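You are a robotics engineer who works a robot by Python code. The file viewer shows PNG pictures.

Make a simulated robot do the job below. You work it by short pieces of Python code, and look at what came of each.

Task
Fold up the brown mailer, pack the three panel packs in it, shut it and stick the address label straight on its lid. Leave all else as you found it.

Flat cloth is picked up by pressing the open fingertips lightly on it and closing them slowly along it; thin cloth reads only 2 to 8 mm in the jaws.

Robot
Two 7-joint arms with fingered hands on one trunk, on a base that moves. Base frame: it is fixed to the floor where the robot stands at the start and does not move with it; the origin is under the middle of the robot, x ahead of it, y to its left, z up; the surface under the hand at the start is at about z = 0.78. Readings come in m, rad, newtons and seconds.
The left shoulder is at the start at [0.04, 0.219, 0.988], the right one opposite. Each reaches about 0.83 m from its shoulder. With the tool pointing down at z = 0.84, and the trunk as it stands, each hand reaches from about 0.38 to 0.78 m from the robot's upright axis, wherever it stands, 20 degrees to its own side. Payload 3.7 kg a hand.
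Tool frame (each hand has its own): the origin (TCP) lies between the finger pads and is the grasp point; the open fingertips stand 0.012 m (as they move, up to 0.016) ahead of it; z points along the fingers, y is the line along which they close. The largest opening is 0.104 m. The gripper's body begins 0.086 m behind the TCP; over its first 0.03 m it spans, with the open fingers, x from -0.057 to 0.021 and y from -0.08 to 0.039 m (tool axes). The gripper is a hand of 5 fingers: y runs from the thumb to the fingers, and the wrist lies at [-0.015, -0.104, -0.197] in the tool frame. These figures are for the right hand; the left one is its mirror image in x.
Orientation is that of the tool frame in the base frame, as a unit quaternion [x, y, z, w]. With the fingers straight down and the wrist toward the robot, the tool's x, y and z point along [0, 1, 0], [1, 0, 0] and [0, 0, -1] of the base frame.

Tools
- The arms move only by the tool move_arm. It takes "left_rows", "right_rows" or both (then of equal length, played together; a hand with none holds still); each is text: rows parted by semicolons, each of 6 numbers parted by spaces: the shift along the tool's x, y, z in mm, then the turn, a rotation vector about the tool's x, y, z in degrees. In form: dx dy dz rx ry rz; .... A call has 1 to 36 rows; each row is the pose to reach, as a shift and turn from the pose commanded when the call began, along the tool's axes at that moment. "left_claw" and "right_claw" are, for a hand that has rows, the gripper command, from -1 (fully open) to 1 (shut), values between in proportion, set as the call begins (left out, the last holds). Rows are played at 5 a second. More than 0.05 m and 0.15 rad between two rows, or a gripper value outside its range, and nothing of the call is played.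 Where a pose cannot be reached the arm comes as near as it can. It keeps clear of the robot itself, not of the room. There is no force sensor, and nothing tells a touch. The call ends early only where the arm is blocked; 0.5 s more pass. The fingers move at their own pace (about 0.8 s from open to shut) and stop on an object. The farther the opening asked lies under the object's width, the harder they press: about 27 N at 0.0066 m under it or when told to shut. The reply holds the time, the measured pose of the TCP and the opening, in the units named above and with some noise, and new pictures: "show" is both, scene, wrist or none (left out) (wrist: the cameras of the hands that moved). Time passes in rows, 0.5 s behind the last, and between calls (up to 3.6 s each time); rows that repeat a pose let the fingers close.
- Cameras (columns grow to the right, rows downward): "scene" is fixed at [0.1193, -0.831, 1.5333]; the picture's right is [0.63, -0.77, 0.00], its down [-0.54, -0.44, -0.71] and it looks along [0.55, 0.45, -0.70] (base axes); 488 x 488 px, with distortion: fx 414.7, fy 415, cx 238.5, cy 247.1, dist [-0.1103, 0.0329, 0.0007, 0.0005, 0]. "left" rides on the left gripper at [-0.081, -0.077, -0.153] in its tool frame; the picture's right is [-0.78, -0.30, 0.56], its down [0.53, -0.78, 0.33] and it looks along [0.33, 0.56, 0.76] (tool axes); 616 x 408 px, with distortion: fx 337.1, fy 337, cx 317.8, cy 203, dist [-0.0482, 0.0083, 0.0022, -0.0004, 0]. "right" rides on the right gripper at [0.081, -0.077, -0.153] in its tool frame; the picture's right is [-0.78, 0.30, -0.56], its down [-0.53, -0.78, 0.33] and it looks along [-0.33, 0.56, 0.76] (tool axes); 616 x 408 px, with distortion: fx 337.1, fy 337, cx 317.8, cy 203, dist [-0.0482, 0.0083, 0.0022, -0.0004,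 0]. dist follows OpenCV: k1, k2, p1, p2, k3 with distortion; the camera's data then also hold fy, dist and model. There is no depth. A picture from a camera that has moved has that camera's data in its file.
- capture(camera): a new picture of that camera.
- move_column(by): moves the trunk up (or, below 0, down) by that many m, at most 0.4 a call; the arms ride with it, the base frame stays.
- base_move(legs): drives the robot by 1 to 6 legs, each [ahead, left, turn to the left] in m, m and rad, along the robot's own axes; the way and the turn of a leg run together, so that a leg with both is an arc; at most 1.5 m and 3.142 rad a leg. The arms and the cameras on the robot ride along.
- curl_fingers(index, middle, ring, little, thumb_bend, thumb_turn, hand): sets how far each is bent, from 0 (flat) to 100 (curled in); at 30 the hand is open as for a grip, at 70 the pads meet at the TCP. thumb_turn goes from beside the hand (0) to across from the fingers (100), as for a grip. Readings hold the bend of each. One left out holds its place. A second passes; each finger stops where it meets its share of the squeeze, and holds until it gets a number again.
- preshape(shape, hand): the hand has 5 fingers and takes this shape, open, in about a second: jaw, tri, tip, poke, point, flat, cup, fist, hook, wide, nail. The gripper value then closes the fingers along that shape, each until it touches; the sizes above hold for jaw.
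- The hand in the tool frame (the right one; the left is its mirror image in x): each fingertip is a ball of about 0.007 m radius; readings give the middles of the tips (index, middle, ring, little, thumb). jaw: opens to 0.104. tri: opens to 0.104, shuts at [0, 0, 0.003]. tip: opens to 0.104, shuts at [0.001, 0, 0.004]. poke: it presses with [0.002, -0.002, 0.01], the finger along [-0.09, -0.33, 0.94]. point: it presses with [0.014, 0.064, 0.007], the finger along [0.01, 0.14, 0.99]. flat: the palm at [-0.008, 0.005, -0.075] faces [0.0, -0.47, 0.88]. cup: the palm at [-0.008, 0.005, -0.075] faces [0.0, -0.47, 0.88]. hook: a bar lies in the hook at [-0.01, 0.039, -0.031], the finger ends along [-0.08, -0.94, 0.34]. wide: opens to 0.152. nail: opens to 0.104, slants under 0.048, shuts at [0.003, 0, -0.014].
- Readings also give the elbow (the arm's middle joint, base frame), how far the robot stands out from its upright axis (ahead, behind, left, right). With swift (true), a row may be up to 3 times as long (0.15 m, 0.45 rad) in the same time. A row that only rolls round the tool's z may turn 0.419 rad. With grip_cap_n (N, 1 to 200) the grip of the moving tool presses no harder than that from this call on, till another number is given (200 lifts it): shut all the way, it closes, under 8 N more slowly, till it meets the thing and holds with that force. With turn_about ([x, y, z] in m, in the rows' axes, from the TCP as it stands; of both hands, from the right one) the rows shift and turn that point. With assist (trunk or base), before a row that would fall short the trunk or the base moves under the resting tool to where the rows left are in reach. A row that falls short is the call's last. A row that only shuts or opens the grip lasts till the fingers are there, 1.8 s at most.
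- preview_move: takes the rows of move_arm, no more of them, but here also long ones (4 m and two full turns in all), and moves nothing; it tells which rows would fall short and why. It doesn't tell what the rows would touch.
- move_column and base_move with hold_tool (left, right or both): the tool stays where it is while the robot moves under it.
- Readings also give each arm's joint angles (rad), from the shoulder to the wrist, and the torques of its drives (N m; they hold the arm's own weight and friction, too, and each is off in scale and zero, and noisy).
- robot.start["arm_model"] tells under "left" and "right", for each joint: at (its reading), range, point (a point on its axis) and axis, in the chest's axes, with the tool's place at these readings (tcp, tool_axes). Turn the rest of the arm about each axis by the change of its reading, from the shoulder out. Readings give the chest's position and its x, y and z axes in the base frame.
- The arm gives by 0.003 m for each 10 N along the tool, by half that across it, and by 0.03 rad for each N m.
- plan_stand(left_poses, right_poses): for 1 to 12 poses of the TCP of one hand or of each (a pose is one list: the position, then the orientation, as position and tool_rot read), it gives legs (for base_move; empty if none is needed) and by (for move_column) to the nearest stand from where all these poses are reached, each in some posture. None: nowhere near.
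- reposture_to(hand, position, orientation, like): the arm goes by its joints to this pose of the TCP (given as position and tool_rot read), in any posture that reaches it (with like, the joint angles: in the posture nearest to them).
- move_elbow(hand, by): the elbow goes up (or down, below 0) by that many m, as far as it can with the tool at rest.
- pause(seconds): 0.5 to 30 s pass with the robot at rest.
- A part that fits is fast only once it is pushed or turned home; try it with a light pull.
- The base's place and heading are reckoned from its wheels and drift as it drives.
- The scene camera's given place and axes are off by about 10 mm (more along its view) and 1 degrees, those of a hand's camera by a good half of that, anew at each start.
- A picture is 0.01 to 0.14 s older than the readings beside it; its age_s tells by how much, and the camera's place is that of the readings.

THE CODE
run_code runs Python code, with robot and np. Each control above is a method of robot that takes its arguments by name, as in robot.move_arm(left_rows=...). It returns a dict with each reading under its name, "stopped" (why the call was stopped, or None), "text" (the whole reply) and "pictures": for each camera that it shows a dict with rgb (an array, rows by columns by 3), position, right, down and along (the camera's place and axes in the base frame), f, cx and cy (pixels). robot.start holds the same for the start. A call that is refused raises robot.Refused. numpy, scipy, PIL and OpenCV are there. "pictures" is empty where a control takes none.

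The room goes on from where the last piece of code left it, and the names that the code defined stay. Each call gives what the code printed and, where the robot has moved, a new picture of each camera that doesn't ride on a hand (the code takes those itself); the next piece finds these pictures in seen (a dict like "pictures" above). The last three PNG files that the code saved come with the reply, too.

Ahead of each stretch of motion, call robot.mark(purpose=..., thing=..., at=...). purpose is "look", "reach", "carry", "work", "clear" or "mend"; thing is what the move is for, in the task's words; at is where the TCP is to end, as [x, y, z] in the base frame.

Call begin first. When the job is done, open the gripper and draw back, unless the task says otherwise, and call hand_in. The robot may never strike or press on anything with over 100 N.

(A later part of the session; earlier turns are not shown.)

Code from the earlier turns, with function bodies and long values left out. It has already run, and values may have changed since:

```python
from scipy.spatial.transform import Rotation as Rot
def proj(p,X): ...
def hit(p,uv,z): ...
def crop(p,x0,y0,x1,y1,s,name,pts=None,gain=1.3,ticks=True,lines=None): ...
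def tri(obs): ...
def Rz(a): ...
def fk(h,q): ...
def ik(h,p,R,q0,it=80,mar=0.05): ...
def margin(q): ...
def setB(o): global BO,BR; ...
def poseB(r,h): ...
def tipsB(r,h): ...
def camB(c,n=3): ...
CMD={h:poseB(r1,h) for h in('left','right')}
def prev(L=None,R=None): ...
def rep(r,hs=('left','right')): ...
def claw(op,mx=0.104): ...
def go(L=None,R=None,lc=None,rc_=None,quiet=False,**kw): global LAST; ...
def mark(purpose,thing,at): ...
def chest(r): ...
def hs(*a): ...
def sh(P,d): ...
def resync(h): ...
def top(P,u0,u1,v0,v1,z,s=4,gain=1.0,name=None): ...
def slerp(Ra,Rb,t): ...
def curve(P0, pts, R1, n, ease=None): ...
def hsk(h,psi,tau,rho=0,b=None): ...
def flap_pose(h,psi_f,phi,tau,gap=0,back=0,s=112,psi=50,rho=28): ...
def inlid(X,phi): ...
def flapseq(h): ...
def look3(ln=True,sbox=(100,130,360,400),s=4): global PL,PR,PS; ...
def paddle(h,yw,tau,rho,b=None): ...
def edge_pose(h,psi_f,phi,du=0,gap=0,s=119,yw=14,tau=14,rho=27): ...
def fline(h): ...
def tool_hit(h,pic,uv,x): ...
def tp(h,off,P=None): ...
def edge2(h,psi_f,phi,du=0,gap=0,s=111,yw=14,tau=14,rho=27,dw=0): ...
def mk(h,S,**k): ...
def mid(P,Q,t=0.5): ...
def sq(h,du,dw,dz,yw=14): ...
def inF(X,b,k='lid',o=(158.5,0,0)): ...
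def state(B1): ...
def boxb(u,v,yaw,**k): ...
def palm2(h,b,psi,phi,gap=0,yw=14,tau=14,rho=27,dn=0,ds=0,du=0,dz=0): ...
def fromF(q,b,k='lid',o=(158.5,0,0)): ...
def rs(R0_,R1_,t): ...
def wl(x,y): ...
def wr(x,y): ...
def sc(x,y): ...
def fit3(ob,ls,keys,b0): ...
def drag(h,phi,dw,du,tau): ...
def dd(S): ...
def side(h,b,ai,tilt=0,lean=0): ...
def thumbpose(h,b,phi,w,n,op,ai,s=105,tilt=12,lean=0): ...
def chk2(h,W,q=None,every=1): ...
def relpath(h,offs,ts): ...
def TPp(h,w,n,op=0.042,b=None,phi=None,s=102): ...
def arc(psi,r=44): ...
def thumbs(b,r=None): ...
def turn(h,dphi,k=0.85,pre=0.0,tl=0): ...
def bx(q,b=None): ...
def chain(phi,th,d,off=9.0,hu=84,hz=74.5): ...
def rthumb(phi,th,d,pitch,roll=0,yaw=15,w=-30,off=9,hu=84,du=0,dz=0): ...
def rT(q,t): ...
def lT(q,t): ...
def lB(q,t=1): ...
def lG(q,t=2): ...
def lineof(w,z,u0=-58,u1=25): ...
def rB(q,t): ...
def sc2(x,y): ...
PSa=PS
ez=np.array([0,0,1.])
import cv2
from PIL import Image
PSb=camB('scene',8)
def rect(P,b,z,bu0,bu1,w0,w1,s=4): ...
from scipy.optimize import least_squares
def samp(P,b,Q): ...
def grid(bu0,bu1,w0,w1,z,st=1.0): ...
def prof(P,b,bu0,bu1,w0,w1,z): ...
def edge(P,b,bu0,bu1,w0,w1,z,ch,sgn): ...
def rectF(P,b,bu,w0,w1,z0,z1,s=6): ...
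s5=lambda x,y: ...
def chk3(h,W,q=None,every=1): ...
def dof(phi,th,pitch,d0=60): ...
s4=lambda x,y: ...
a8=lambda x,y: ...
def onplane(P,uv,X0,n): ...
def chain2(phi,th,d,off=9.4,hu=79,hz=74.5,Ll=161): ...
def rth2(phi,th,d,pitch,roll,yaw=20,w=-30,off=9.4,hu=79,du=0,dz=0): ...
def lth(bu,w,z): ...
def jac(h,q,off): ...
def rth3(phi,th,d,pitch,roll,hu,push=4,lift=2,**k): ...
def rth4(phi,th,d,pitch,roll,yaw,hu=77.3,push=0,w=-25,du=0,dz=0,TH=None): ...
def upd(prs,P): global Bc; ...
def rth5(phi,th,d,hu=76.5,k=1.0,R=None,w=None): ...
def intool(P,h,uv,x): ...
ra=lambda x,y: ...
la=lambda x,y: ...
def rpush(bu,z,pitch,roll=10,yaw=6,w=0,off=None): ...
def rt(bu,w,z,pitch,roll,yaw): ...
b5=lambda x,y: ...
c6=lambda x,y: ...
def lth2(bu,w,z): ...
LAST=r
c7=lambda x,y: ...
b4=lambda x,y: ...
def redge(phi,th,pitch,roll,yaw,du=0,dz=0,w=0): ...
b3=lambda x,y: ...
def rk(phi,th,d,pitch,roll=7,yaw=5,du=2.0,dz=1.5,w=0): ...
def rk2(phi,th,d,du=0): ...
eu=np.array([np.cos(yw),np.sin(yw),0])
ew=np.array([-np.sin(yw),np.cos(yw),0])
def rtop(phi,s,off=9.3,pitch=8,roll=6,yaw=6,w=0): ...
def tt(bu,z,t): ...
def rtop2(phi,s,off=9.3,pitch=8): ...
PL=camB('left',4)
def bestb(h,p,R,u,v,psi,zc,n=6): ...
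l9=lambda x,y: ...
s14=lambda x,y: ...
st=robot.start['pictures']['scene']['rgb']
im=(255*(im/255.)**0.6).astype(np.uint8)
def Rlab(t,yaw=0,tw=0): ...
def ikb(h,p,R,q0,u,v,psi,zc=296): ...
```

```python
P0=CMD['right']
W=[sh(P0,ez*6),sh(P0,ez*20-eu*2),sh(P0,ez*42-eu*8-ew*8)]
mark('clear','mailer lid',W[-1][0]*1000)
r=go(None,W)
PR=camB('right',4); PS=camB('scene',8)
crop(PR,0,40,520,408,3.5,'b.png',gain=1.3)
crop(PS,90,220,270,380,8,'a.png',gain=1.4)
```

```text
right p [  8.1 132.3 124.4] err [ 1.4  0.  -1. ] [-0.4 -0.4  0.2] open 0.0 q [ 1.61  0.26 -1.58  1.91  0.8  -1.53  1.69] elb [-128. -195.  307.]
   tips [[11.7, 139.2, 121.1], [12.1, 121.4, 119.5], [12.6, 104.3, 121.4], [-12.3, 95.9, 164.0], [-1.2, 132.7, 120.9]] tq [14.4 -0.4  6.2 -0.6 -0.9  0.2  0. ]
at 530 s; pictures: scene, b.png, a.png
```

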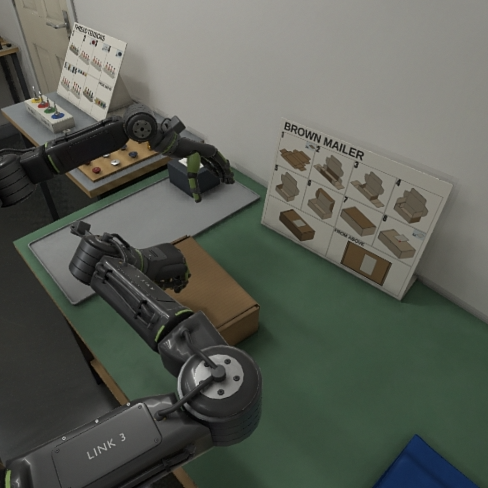

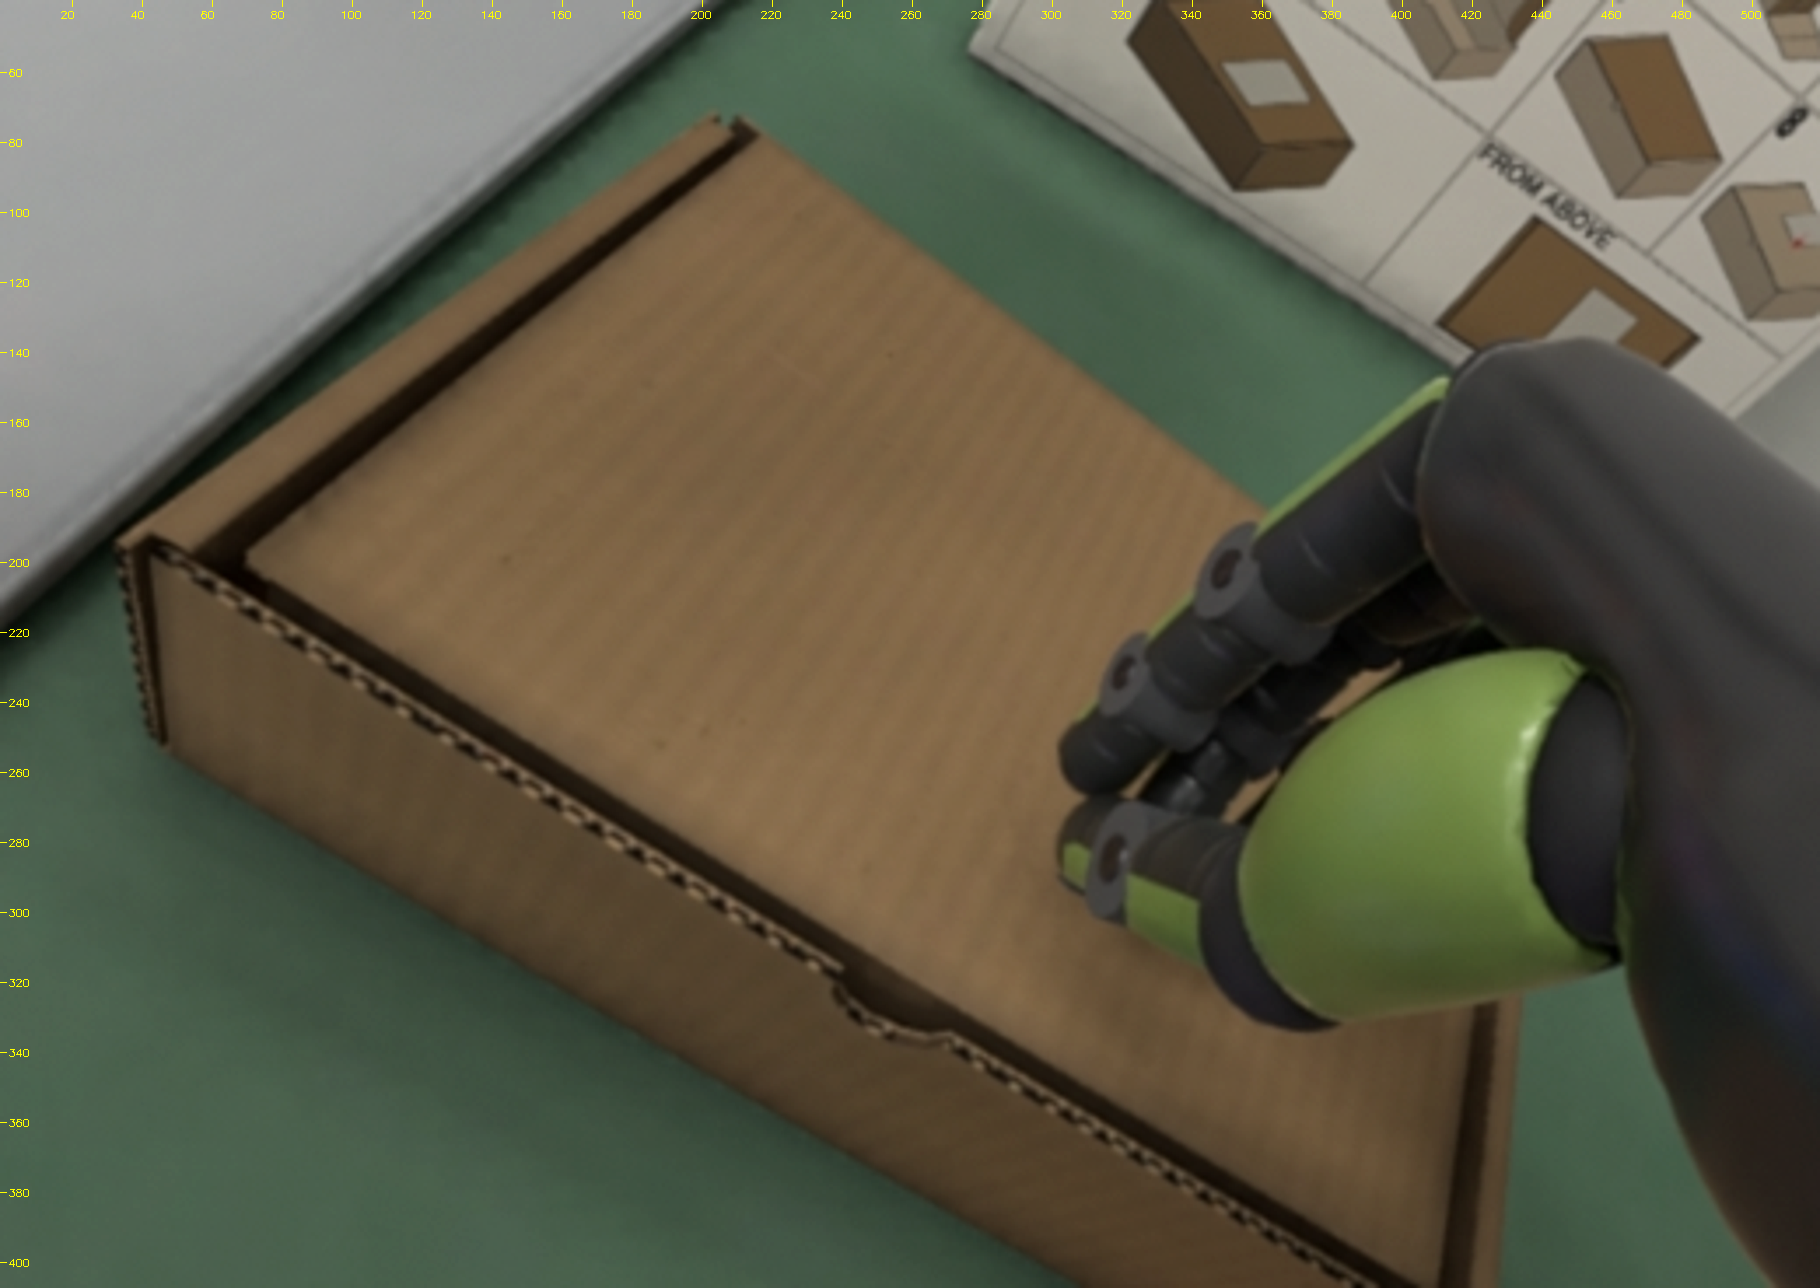

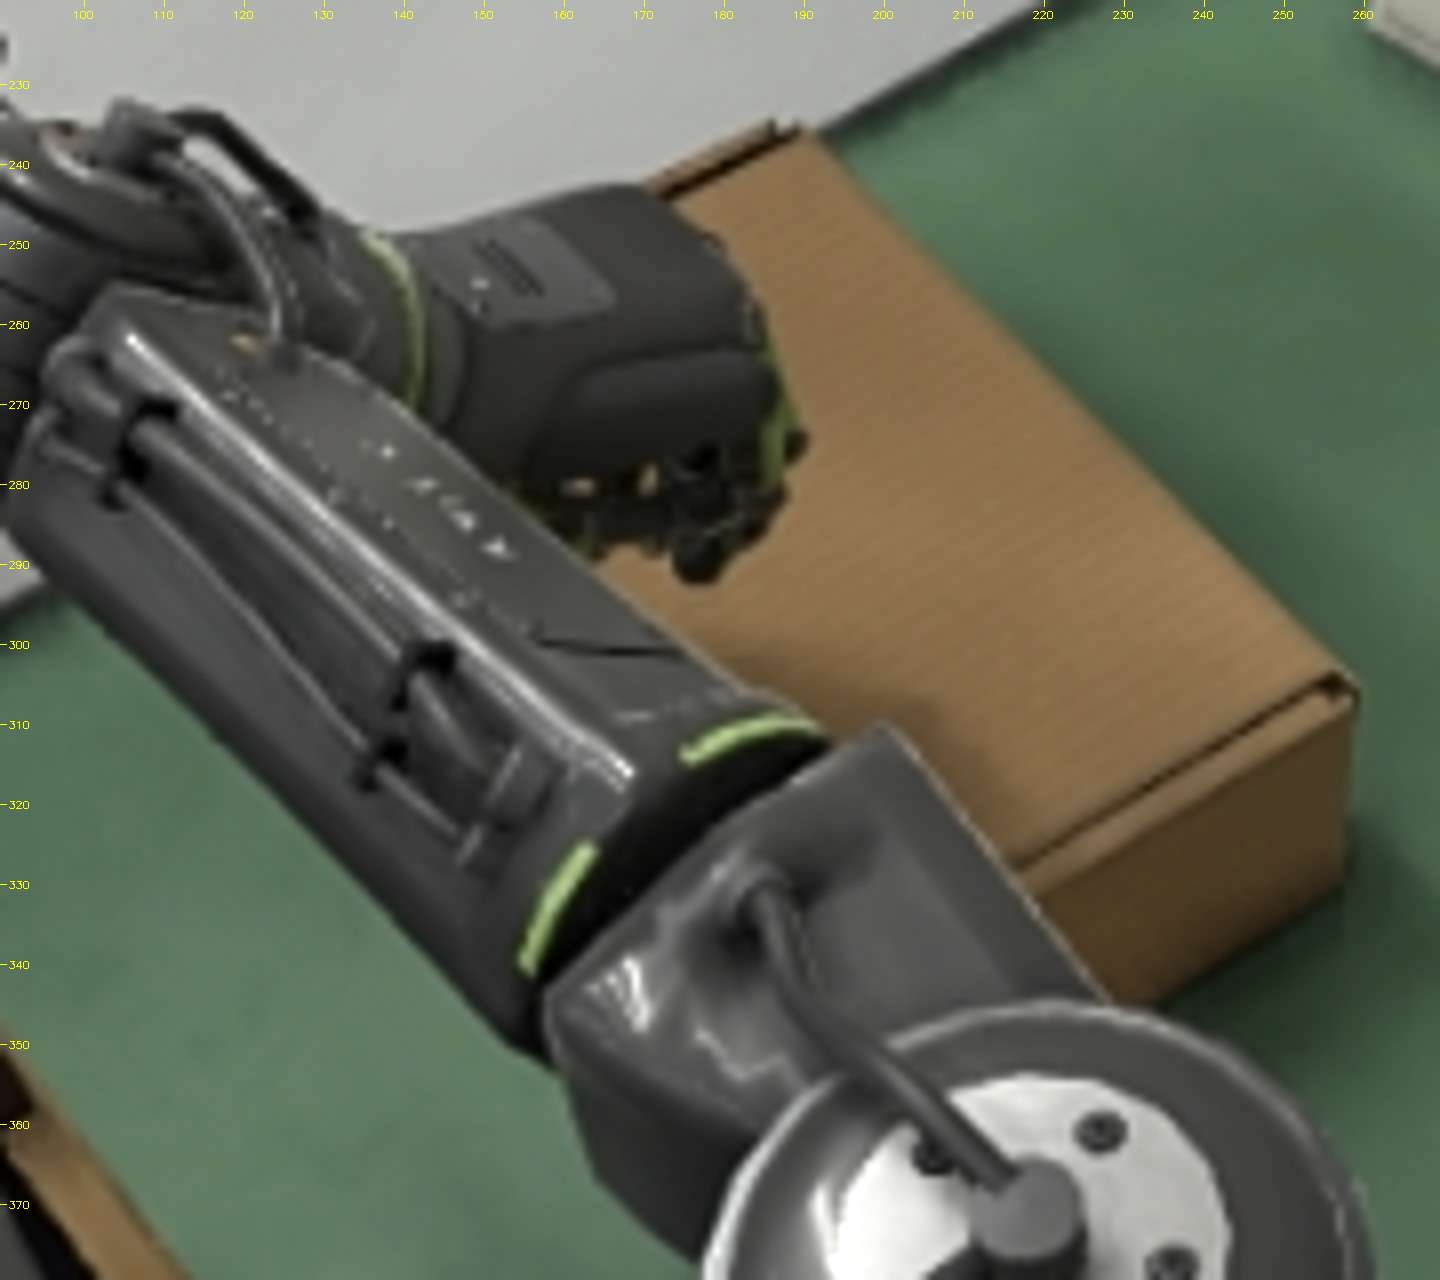

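```python
P0=CMD['right']
W=curve(P0,[(0,80,160),(-8,10,178),(-10,-30,182)],P0[1],6)
chk2('right',W,every=3)
mark('clear','mailer',W[-1][0]*1000)
r=go(None,W,rc_=-1.0)
# hold check along the arc
psi0=-0.45; dpsi=-61.5; D=np.array([-3.,450.]); c,_=chest(LAST); c=c*1000
m=np.radians(psi0+dpsi/2); sn=np.sinc(dpsi/2/180)
leg=Rz(-m)[:2,:2]@D/sn; print('leg',leg,c)
q=np.array(LAST['left_joint angles']); pos=c[:2].copy(); N=12
for i in range(N):
    a=np.radians(psi0+dpsi*(i+.5)/N); pos=pos+Rz(a)[:2,:2]@leg/N
    q,e,el=ikb('left',CMD['left'][0],CMD['left'][1],q,pos[0],pos[1],psi0+dpsi*(i+1)/N)
    if i%2: print(pos.round(0),q.round(2),'e %.4f m %.2f'%(e,margin(q).min()),el)
PS=camB('scene',8); crop(PS,90,220,270,400,8,'a.png',gain=1.4); PSc=PS
```

```text
[ -3.  57. 169.] [ 1.68  0.52 -1.51  2.09  0.92 -1.52  1.6 ] e 0.0000 m 0.42 elb [-154. -271.  329.]
  [-10. -30. 182.] [ 1.69  0.82 -1.47  2.22  0.99 -1.44  1.44] e 0.0000 m 0.30 elb [-210. -349.  327.]
 max step 0.1
right p [ -9.6 -29.1 179.5] err [ 0.4  0.9 -2.5] [-0.3 -0.3  0.1] open 0.1013 q [ 1.69  0.81 -1.47  2.22  0.98 -1.45  1.45] elb [-205. -350.  328.]
   tips [[48.1, -23.1, 185.6], [49.3, -39.5, 182.7], [50.1, -56.2, 185.4], [44.6, -73.8, 202.7], [-68.0, -29.5, 169.0]] tq [12.4 -0.8  6.  -1.1 -0.9  0.2  0. ]
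leg [-247.384  402.401] [-474.678   88.921  298.546]
[-509.  160.] [ 1.51  0.61 -1.23  1.    1.33 -1.01  0.77] e 0.0000 m 0.96 [-132.  481.  287.]
[-531.  235.] [ 1.52  0.71 -1.26  1.07  1.24 -1.02  0.94] e 0.0000 m 0.99 [-110.  518.  288.]
[-538.  314.] [ 1.52  0.83 -1.28  1.16  1.15 -1.05  1.12] e 0.0000 m 0.96 [-80. 553. 289.]
[-532.  392.] [ 1.51  0.95 -1.29  1.27  1.06 -1.1   1.3 ] e 0.0000 m 0.90 [-43. 585. 290.]
[-511.  468.] [ 1.51  1.08 -1.3   1.4   0.98 -1.18  1.48] e 0.0000 m 0.83 [  2. 611. 290.]
[-478.  539.] [ 1.5   1.21 -1.3   1.53  0.92 -1.27  1.65] e 0.0000 m 0.74 [ 53. 629. 292.]
at 533 s; pictures: scene, a.png
```

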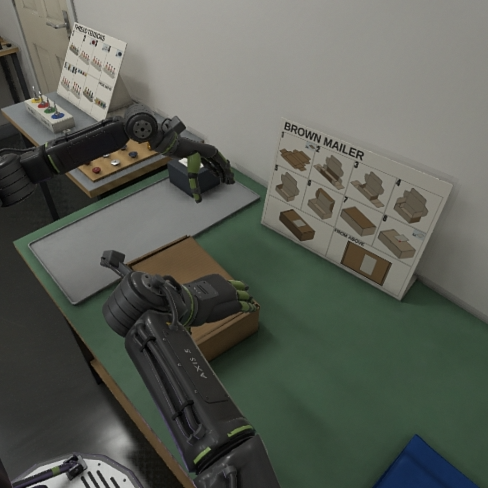

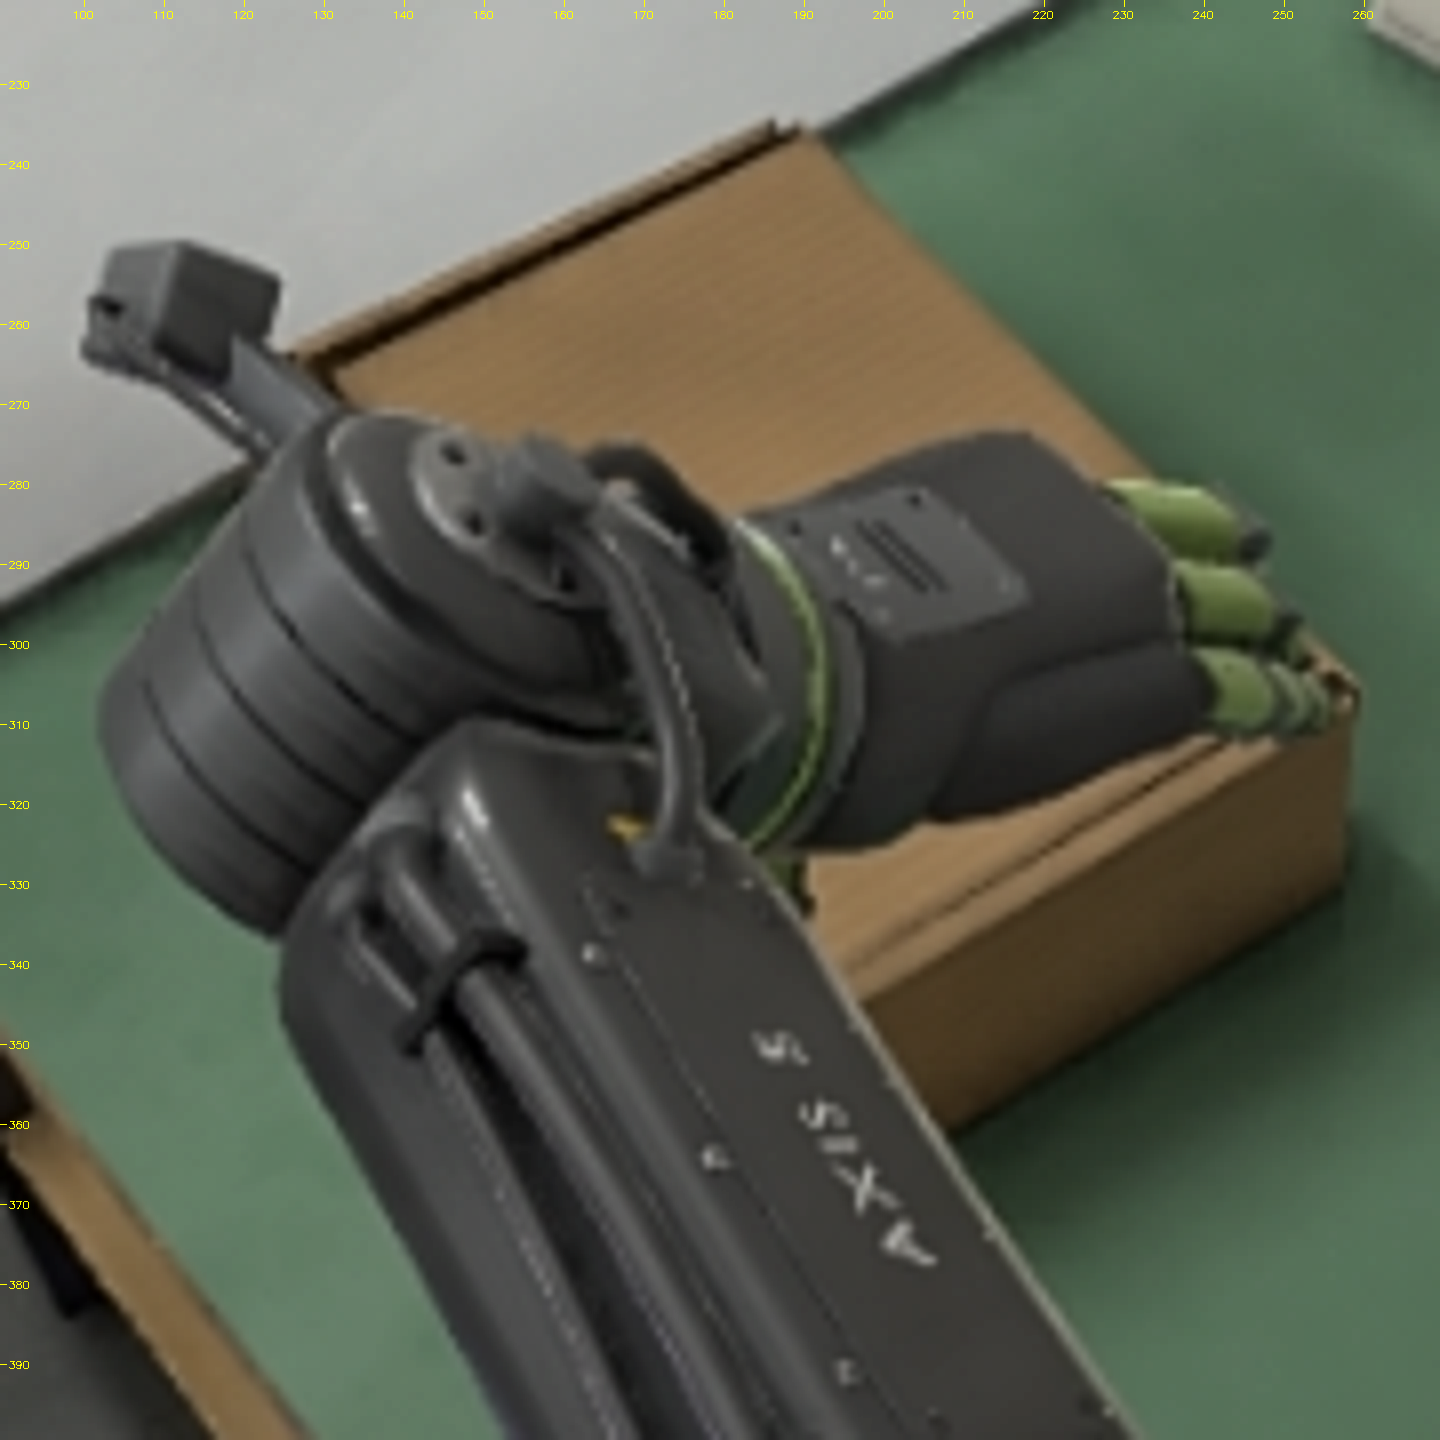

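```python
PLref=camB('left',4); Lref=poseB(LAST,'left')
D=np.array([-7.,450.]); leg=Rz(-m)[:2,:2]@D/sn; print(leg)
mark('reach','address label',CMD['left'][0]*1000)
r=robot.base_move(legs=[[float(leg[0]/1000),float(leg[1]/1000),float(np.radians(dpsi))]],hold_tool='left'); LAST=r
print(r['stopped']); print(r['text'][:300])
c,Rch=chest(LAST); print(c*1000,np.degrees(np.arctan2(Rch[1,0],Rch[0,0])))
resync('left'); resync('right'); rep(r)
PL=camB('left',4); PS=camB('scene',8)
Image.fromarray(np.hstack([PLref['rgb'],PL['rgb']]).astype(np.uint8)).resize((1848,612),Image.LANCZOS).save('a.png')
```

```text
[-250.976  400.226]
None
t: 542.6
left_position: [0.7001, -0.289, 0.9657]
left_tool_rot: [0.721, 0.649, -0.182, 0.161]
left_opening: 0.0856
left_shape: wide
left_bend: [37.0, 37.0, 37.0, 38.0, 37.0, 98.0]
left_fingertips: [[-0.0069, 0.0493, 0.0044], [0.0111, 0.0483, 0.0036], [0.0275, 0.0504, 0.0002], [0.0423, 0.0503, -0.015
[-476.399  532.301  294.146] -62.908430502823
left cmd-meas [-1.313 -0.753  0.823]
right cmd-meas [-1.586 -0.069 -0.779]
left p [234.2 233.3 181.3] err [ 1.3  0.8 -0.8] [0. 0. 0.] open 0.0856 q [ 1.49  1.21 -1.28  1.51  0.93 -1.26  1.62] elb [ 53. 614. 292.]
   tips [[283.7, 226.7, 180.5], [282.2, 243.0, 172.7], [283.7, 259.1, 168.0], [283.0, 279.4, 174.6], [183.2, 230.9, 179.2]] tq [11.6  1.9  4.4  0.3 -0.7  0.3 -0.2]
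right p [-365.2   65.5  182. ] err [1.6 0.1 0.8] [0. 0. 0.] open 0.1013 q [ 1.71  0.81 -1.48  2.21  0.99 -1.44  1.45] elb [-741.   93.  328.]
   tips [[-333.3, 17.0, 188.1], [-347.4, 8.4, 185.2], [-361.7, -0.0, 188.0], [-379.8, -3.2, 205.2], [-392.5, 117.1, 171.6]] tq [12.6 -0.4  5.8 -1.  -0.9  0.3  0. ]
at 543 s; pictures: scene, a.png
```

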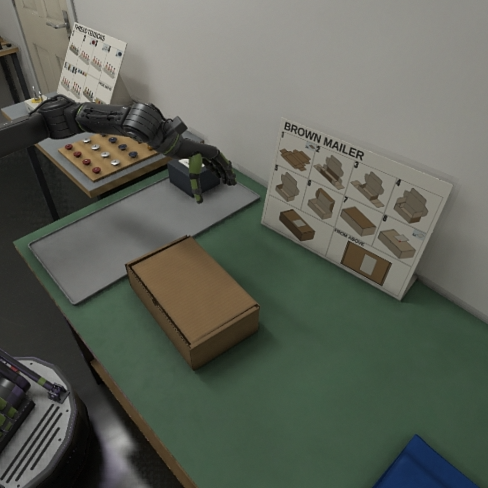

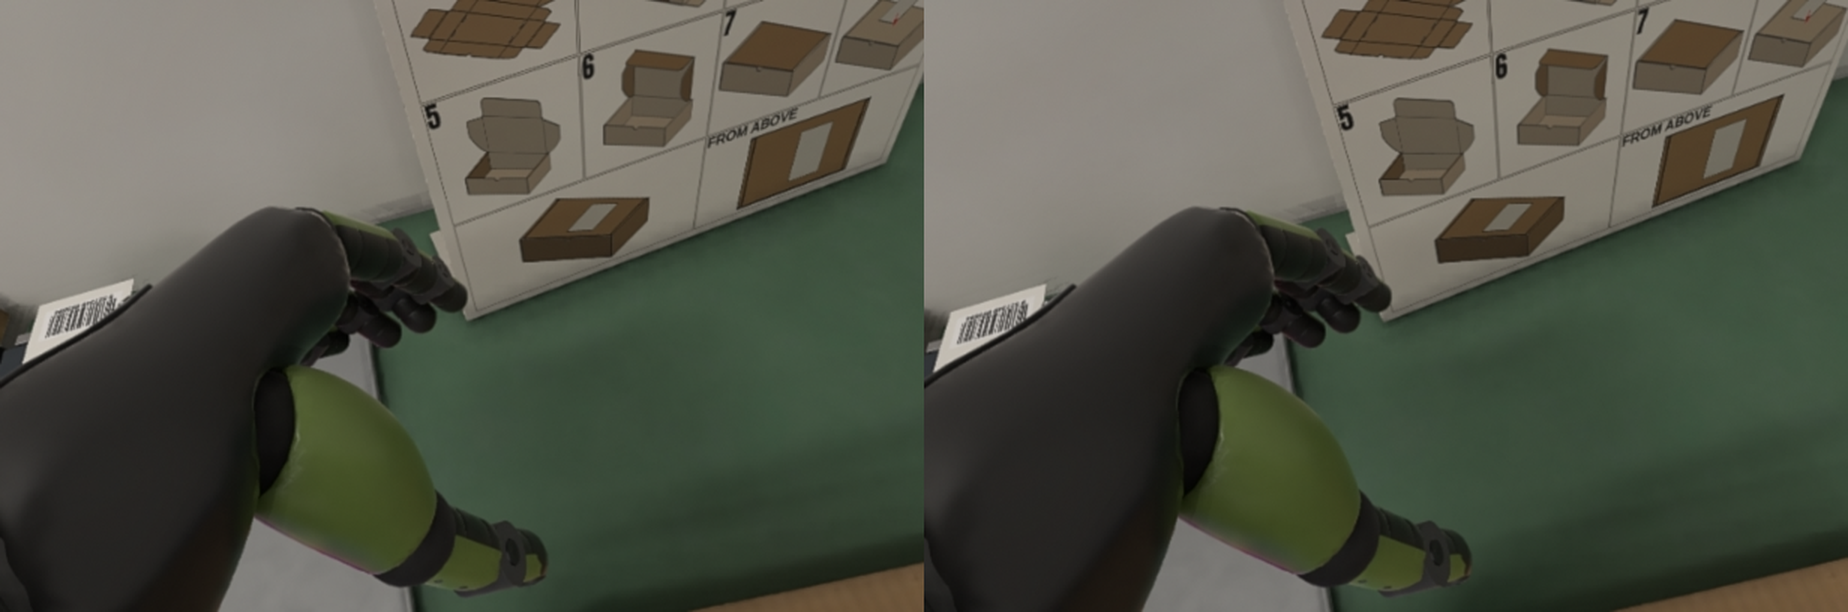

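```python
g0=cv2.cvtColor(PLref['rgb'].astype(np.uint8),cv2.COLOR_RGB2GRAY); g1=cv2.cvtColor(PL['rgb'].astype(np.uint8),cv2.COLOR_RGB2GRAY)
mask=np.zeros_like(g0); mask[0:215,280:616]=255; mask[150:215,280:315]=0; mask[178:232,8:92]=255
for y in range(178,232): mask[y,max(0,int(95-(y-188)*1.75)):100]=0
p0=cv2.goodFeaturesToTrack(g0,120,0.02,6,mask=mask)
p1,st_,er=cv2.calcOpticalFlowPyrLK(g0,g1,p0,None,winSize=(11,11),maxLevel=2)
p0=p0[st_[:,0]==1,0]; p1=p1[st_[:,0]==1,0]
print(len(p0))
# sign plane from its foot line and scene triangulation
A_=hit(PLref,[np.array([314.,213.])],-0.0035)[0]; B2=hit(PLref,[np.array([590.,109.])],-0.0035)[0]; print(A_*1000,B2*1000)
X5,res=tri([(PLref,np.array([289.,77.])),(PSc,np.array([276.3,166.7]))]); print(X5*1000,res)
n_=np.cross(B2-A_,X5-A_); n_/=np.linalg.norm(n_); print(n_)
X=np.array([hit(PLref,[uv],0.075)[0] if uv[0]<120 else onplane(PLref,uv,A_,n_) for uv in p0.astype(float)])
def f_(x):
    Xn=(X-[0.2,0.25,0])@Rz(x[2]).T+[0.2,0.25,0]+[x[0],x[1],0]
    return (proj(PL,Xn)-p1).ravel()
s=least_squares(f_,[0,0,0],loss='soft_l1',f_scale=0.5); print(s.x[:2]*1000,np.degrees(s.x[2]),np.sqrt(np.median(s.fun**2)), (p0[:,0]<120).sum())
print(np.round(s.fun.reshape(-1,2)[p0[:,0]<120],1))
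print('cov',np.sqrt(np.diag(np.linalg.inv(s.jac.T@s.jac)))*0.4*[1000,1000,57.3])
```

```text
120
[382.907 236.079  -3.5  ] [ 427.241 -182.718   -3.5  ]
[422.676 228.489 168.3  ] [array([-0.4, -1.1]), array([-0.2,  0.3])]
[-0.97  -0.103  0.22 ]
[  0.103 -12.667] -0.5537199464738668 0.17617265299218215 14
[[-0.5  0.2]
 [-0.5  0.2]
 [-0.6 -0.1]
 [-0.5  0.2]
 [-0.2 -0.1]
 [-0.3 -0.2]
 [-0.4  0.3]
 [-0.4  0.1]
 [-0.5 -0.1]
 [-0.5  0.2]
 [-0.6  0.7]
 [-0.9  0.2]
 [-0.7  0.1]
 [-1.   1.5]]
cov [0.069 0.097 0.019]
at 543 s; pictures: none, as the robot has not moved
```

```python
cc=np.array([0.2,0.25,0]); Rd=Rz(s.x[2]); dd=np.array([s.x[0],s.x[1],0])
BO=BO+BR@(cc+dd-Rd@cc); BR=BR@Rd
resync('left'); resync('right'); rep(LAST)
c,Rch=chest(LAST); print(c*1000,np.degrees(np.arctan2(Rch[1,0],Rch[0,0])))
PS=camB('scene',8); PSd=PS
crop(PS,105,220,285,380,8,'a.png',gain=1.4)
T_=top(PS,-80,200,-60,320,0.0755,s=4,gain=1.4,name='b.png') if False else None
for nm,uv in {'NL':(255,358),'NR':(476,506),'FR':(884,316),'FL':(660,180)}.items():
    print(nm,(hit(PSb,[s14(*uv)],0.075)[0]*1000).round(1))
```

```text
left cmd-meas [-1.305 -0.766  0.823]
right cmd-meas [-1.585 -0.084 -0.779]
left p [234.1 246.3 181.3] err [ 1.3  0.8 -0.8] [0. 0. 0.] open 0.0856 q [ 1.49  1.21 -1.28  1.51  0.93 -1.26  1.62] elb [ 50. 625. 292.]
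   tips [[283.7, 240.2, 180.5], [282.0, 256.4, 172.7], [283.4, 272.6, 168.0], [282.5, 292.8, 174.6], [183.2, 243.4, 179.2]] tq [11.6  1.9  4.4  0.3 -0.7  0.3 -0.2]
right p [-363.6   72.7  182. ] err [1.6 0.1 0.8] [0. 0. 0.] open 0.1013 q [ 1.71  0.81 -1.48  2.21  0.99 -1.44  1.45] elb [-739.   96.  328.]
   tips [[-331.2, 24.5, 188.1], [-345.2, 15.8, 185.2], [-359.5, 7.2, 188.0], [-377.6, 3.9, 205.2], [-391.4, 124.1, 171.6]] tq [12.6 -0.4  5.8 -1.  -0.9  0.3  0. ]
[-479.32   538.416  294.146] -62.354710556349126
NL [342.8 554.6  75. ]
NR [341.6 475.   75. ]
FR [453.5 473.8  75. ]
FL [455.2 553.1  75. ]
at 543 s; pictures: scene, a.png
```

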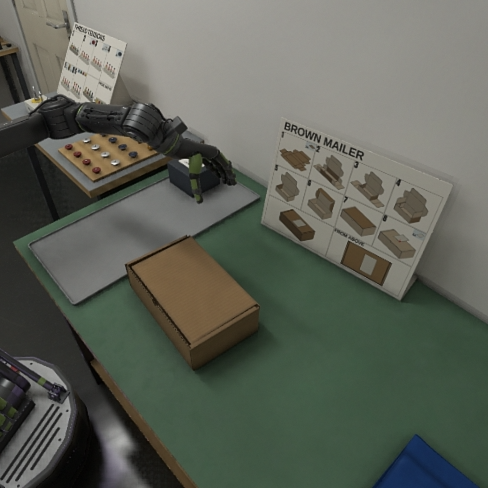

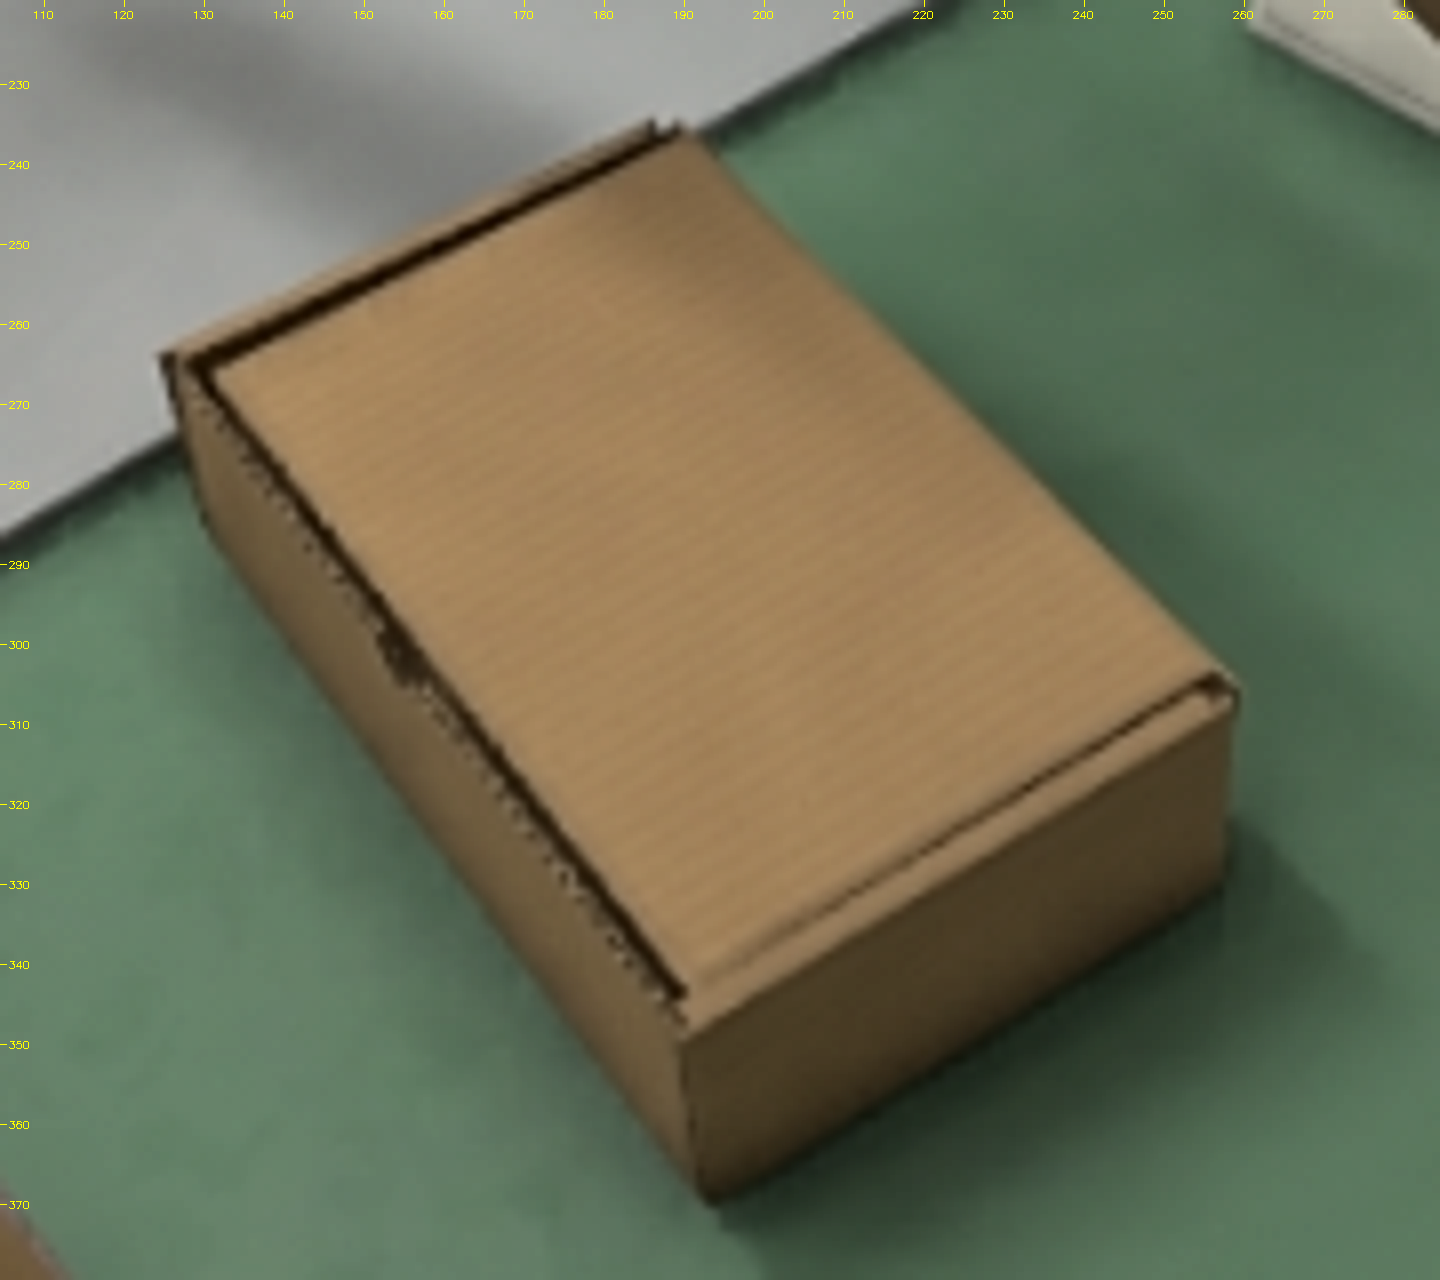

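```python
d8=lambda x,y:np.array([105+x/8,220+y/8])
LC={k:hit(PSd,[d8(*uv)],z/1000)[0]*1000 for k,(uv,z) in {'BL':((690,133),76.5),'BR':((1215,672),76.5),'FR':((690,985),73.5),'FL':((213,373),73.5)}.items()}
print({k:v.round(1) for k,v in LC.items()}); print('centre',np.mean(list(LC.values()),0))
for a,b in(('BL','BR'),('FL','FR')): d=LC[a]-LC[b]; print(np.degrees(np.arctan2(-d[0],d[1])),np.linalg.norm(d))
for a,b in(('BL','FL'),('BR','FR')): d=LC[a]-LC[b]; print(np.degrees(np.arctan2(d[1],d[0])),np.linalg.norm(d))
mark('reach','address label',(449,515,75))
r=robot.preshape(shape='tip',hand='left'); LAST=r
p,R=poseB(LAST,'left'); print(((tipsB(LAST,'left')-p)@R*1000).round(1).tolist(),LAST['left_bend'],LAST['left_opening'])
resync('left')
PL=camB('left',2); crop(PL,0,100,616,408,3,'a.png',gain=1.2)
```

```text
{'BL': array([158.6, 251.2,  76.5]), 'BR': array([130.3,  -3.3,  76.5]), 'FR': array([-25.7,  14.9,  73.5]), 'FL': array([ -0.8, 265.8,  73.5])}
centre [ 65.594 132.144  75.   ]
-6.355586076457774 256.02257380980393
-5.663528647366126 252.17964693526662
-5.24074595963361 160.1672847254219
-6.627571514424913 157.0933675844359
[[-0.6, 57.5, 2.5], [8.7, -3.7, -45.7], [25.1, -7.7, -52.1], [36.9, -9.4, -55.6], [0.3, -59.8, 0.7]] [31.0, 92.0, 93.0, 93.0, 33.0, 98.0] 0.0926
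left cmd-meas [-0.835 -0.177  1.353]
at 544 s; pictures: scene, a.png
```

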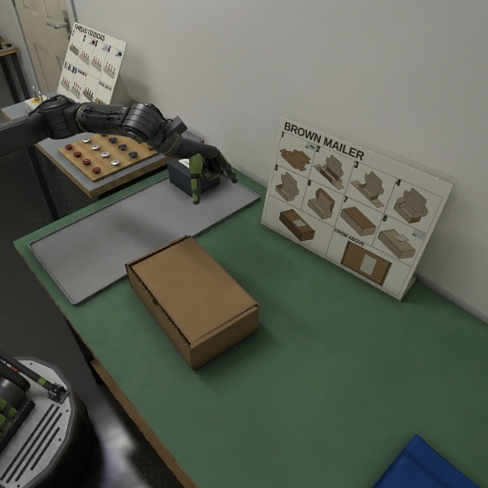

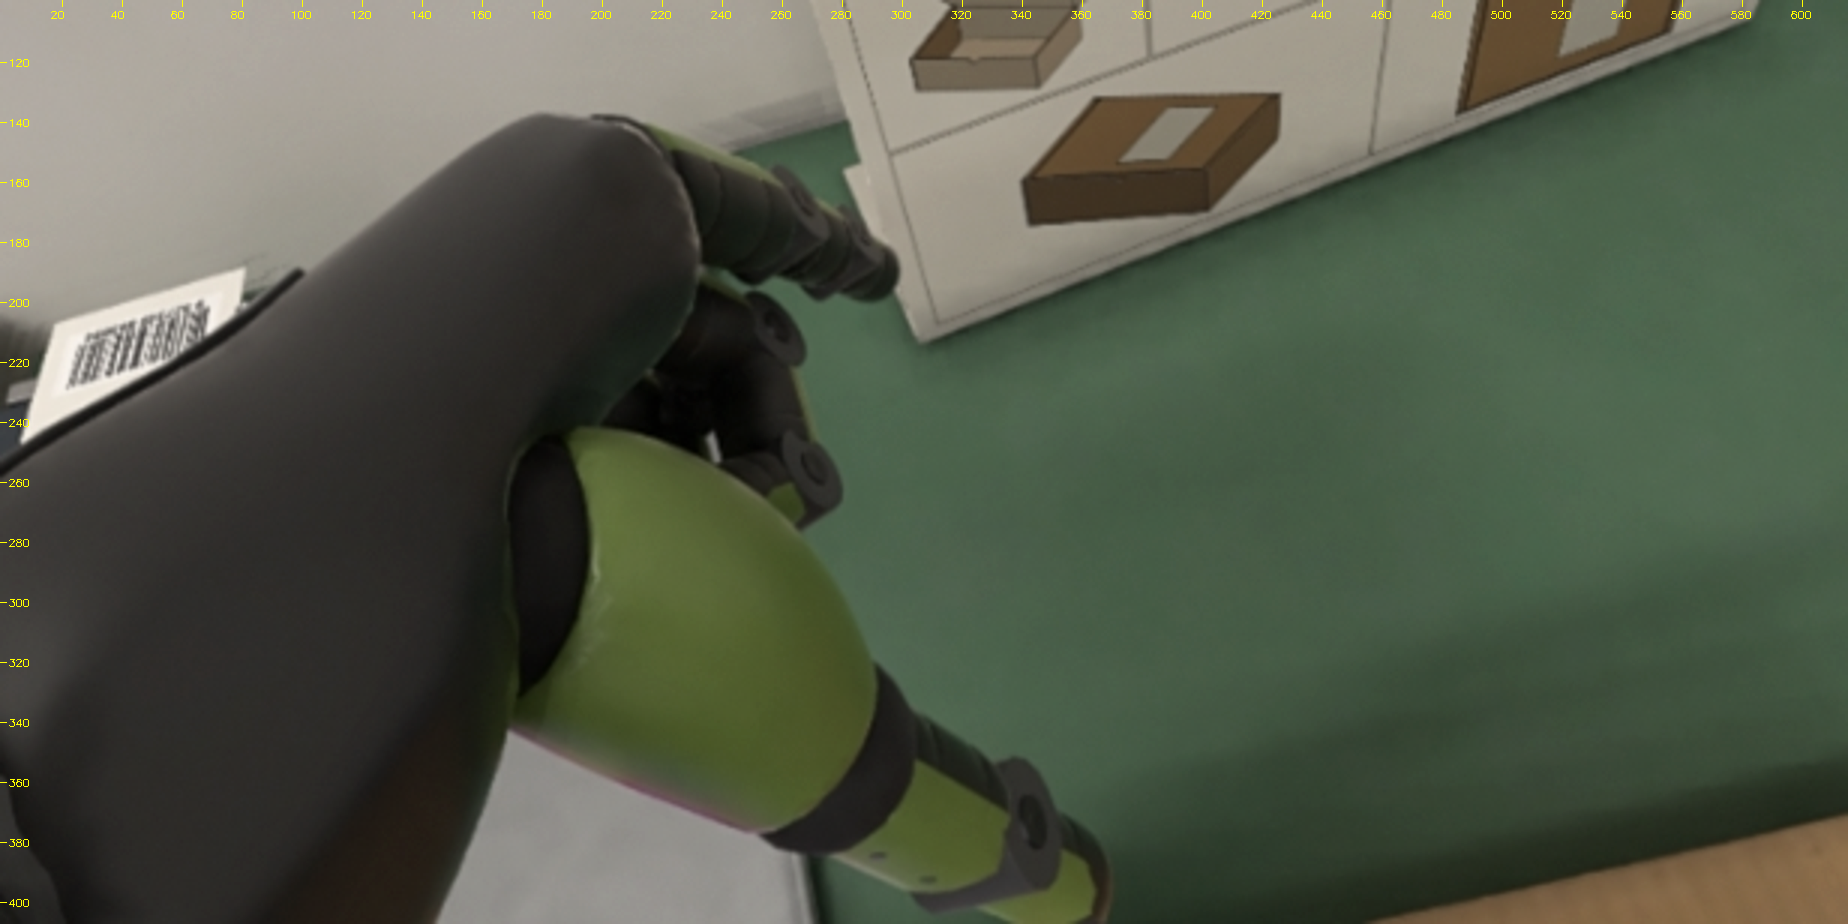

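```python
RP=Rlab(45,-0.3)
P0=CMD['left']
WL=curve(P0,[(300,370,178),(385,475,150),(440,515,108)],RP,14)
print([round(np.linalg.norm(a[0]-b[0])*1000) for a,b in zip([P0]+WL,WL)], np.degrees(np.linalg.norm(Rot.from_matrix(RP@P0[1].T).as_rotvec())))
chk2('left',WL+[(np.array([0.448,0.515,0.0725]),RP)],every=2)
for P in WL[1::2]: print((tp('left',(0.081,-0.077,-0.153),P)*1000).round(0),(tp('left',(0,-0.06,0),P)*1000).round(0),(tp('left',(0,0.058,0),P)*1000).round(0))
prev(WL+[(np.array([0.448,0.515,0.0725]),RP)],None)
```

```text
[25, 26, 26, 26, 26, 26, 26, 26, 26, 26, 25, 25, 26, 26] 112.56610171841697
  [256. 291. 182.] [ 1.5   1.32 -1.3   1.54  0.95 -1.17  1.29] e 0.0000 m 0.84 elb [ 47. 662. 291.]
  [280. 337. 180.] [ 1.49  1.43 -1.32  1.54  0.99 -1.05  0.94] e 0.0000 m 0.96 elb [ 40. 695. 293.]
  [307. 381. 177.] [ 1.49  1.52 -1.33  1.5   1.08 -0.92  0.55] e 0.0001 m 1.01 elb [ 31. 722. 295.]
  [337. 423. 171.] [ 1.47  1.58 -1.35  1.42  1.23 -0.78  0.1 ] e 0.0001 m 0.98 elb [ 23. 741. 296.]
  [370. 461. 158.] [ 1.44  1.61 -1.38  1.28  1.47 -0.67 -0.44] e 0.0000 m 0.96 elb [ 19. 748. 296.]
  [404. 491. 137.] [ 1.41  1.58 -1.43  1.09  1.82 -0.6  -1.09] e 0.0000 m 0.99 elb [ 23. 740. 293.]
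  [440. 515. 108.] [ 1.35  1.48 -1.46  0.79  2.25 -0.64 -1.8 ] e 0.0001 m 0.61 elb [ 34. 712. 285.]
  [448. 515.  72.] [ 1.24  1.41 -1.47  0.66  2.47 -0.62 -1.98] e 0.0001 m 0.39 elb [ 40. 692. 273.]
 max step 0.36
[155. 282. 342.] [197. 301. 174.] [313. 282. 189.]
[156. 327. 323.] [226. 359. 167.] [332. 315. 193.]
[163. 379. 300.] [261. 415. 161.] [352. 348. 193.]
[178. 435. 273.] [301. 468. 155.] [372. 380. 186.]
[202. 491. 241.] [345. 514. 145.] [394. 409. 171.]
[235. 544. 202.] [393. 549. 129.] [416. 434. 144.]
[275. 593. 159.] [440. 575. 108.] [440. 457. 108.]
every row is in reach
left fingertips at the last pose, as now bent (base frame): [[0.943, -0.113, 0.854], [0.925, -0.047, 0.896], [0.931, -0.045, 0.912], [0.935, -0.045, 0.926], [0.961, 0.004, 0.854]]
at 546 s; pictures: scene
```

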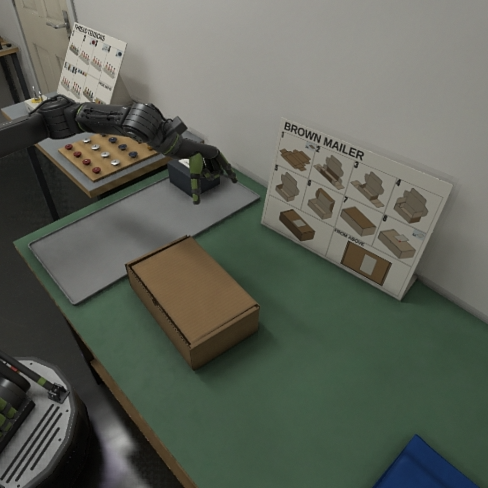

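```python
mark('reach','address label',(448,515,72.5))
r=go(WL,None,lc=claw(0.096))
PL=camB('left',4); PS=camB('scene',8)
crop(PL,0,60,616,408,3,'a.png',gain=1.1)
crop(PS,155,115,255,205,12,'b.png',gain=1.2)
p,R=poseB(LAST,'left'); print(((tipsB(LAST,'left')-p)@R*1000).round(1).tolist(),LAST['left_bend'],LAST['left_opening'])
Lq=np.array([(342,554,75),(342,476,75),(453.5,476,75),(453.5,554,75)])/1000; print(proj(PL,Lq).round(1))
```

```text
left p [440.9 514.9 105.7] err [ 0.9 -0.1 -2.3] [-0.3  0.2 -0.2] open 0.0915 q [ 1.25  1.48 -1.35  0.77  2.25 -0.65 -1.81] elb [ 30. 710. 285.]
   tips [[443.0, 460.2, 103.9], [413.9, 519.2, 145.1], [419.8, 521.7, 161.9], [423.8, 522.9, 175.8], [443.8, 571.2, 102.8]] tq [ 7.5  9.8  3.2 -0.2  0.6  0.5 -0.1]
[[0.3, 54.6, 3.3], [8.6, -3.9, -46.9], [24.6, -6.4, -54.7], [37.2, -7.5, -61.8], [-0.1, -56.4, 3.6]] [33.0, 93.0, 95.0, 96.0, 35.0, 98.0] 0.0915
[[518.9 212.7]
 [399.4  60.1]
 [339.1 217.6]
 [386.9 335. ]]
at 550 s; pictures: scene, a.png, b.png
```

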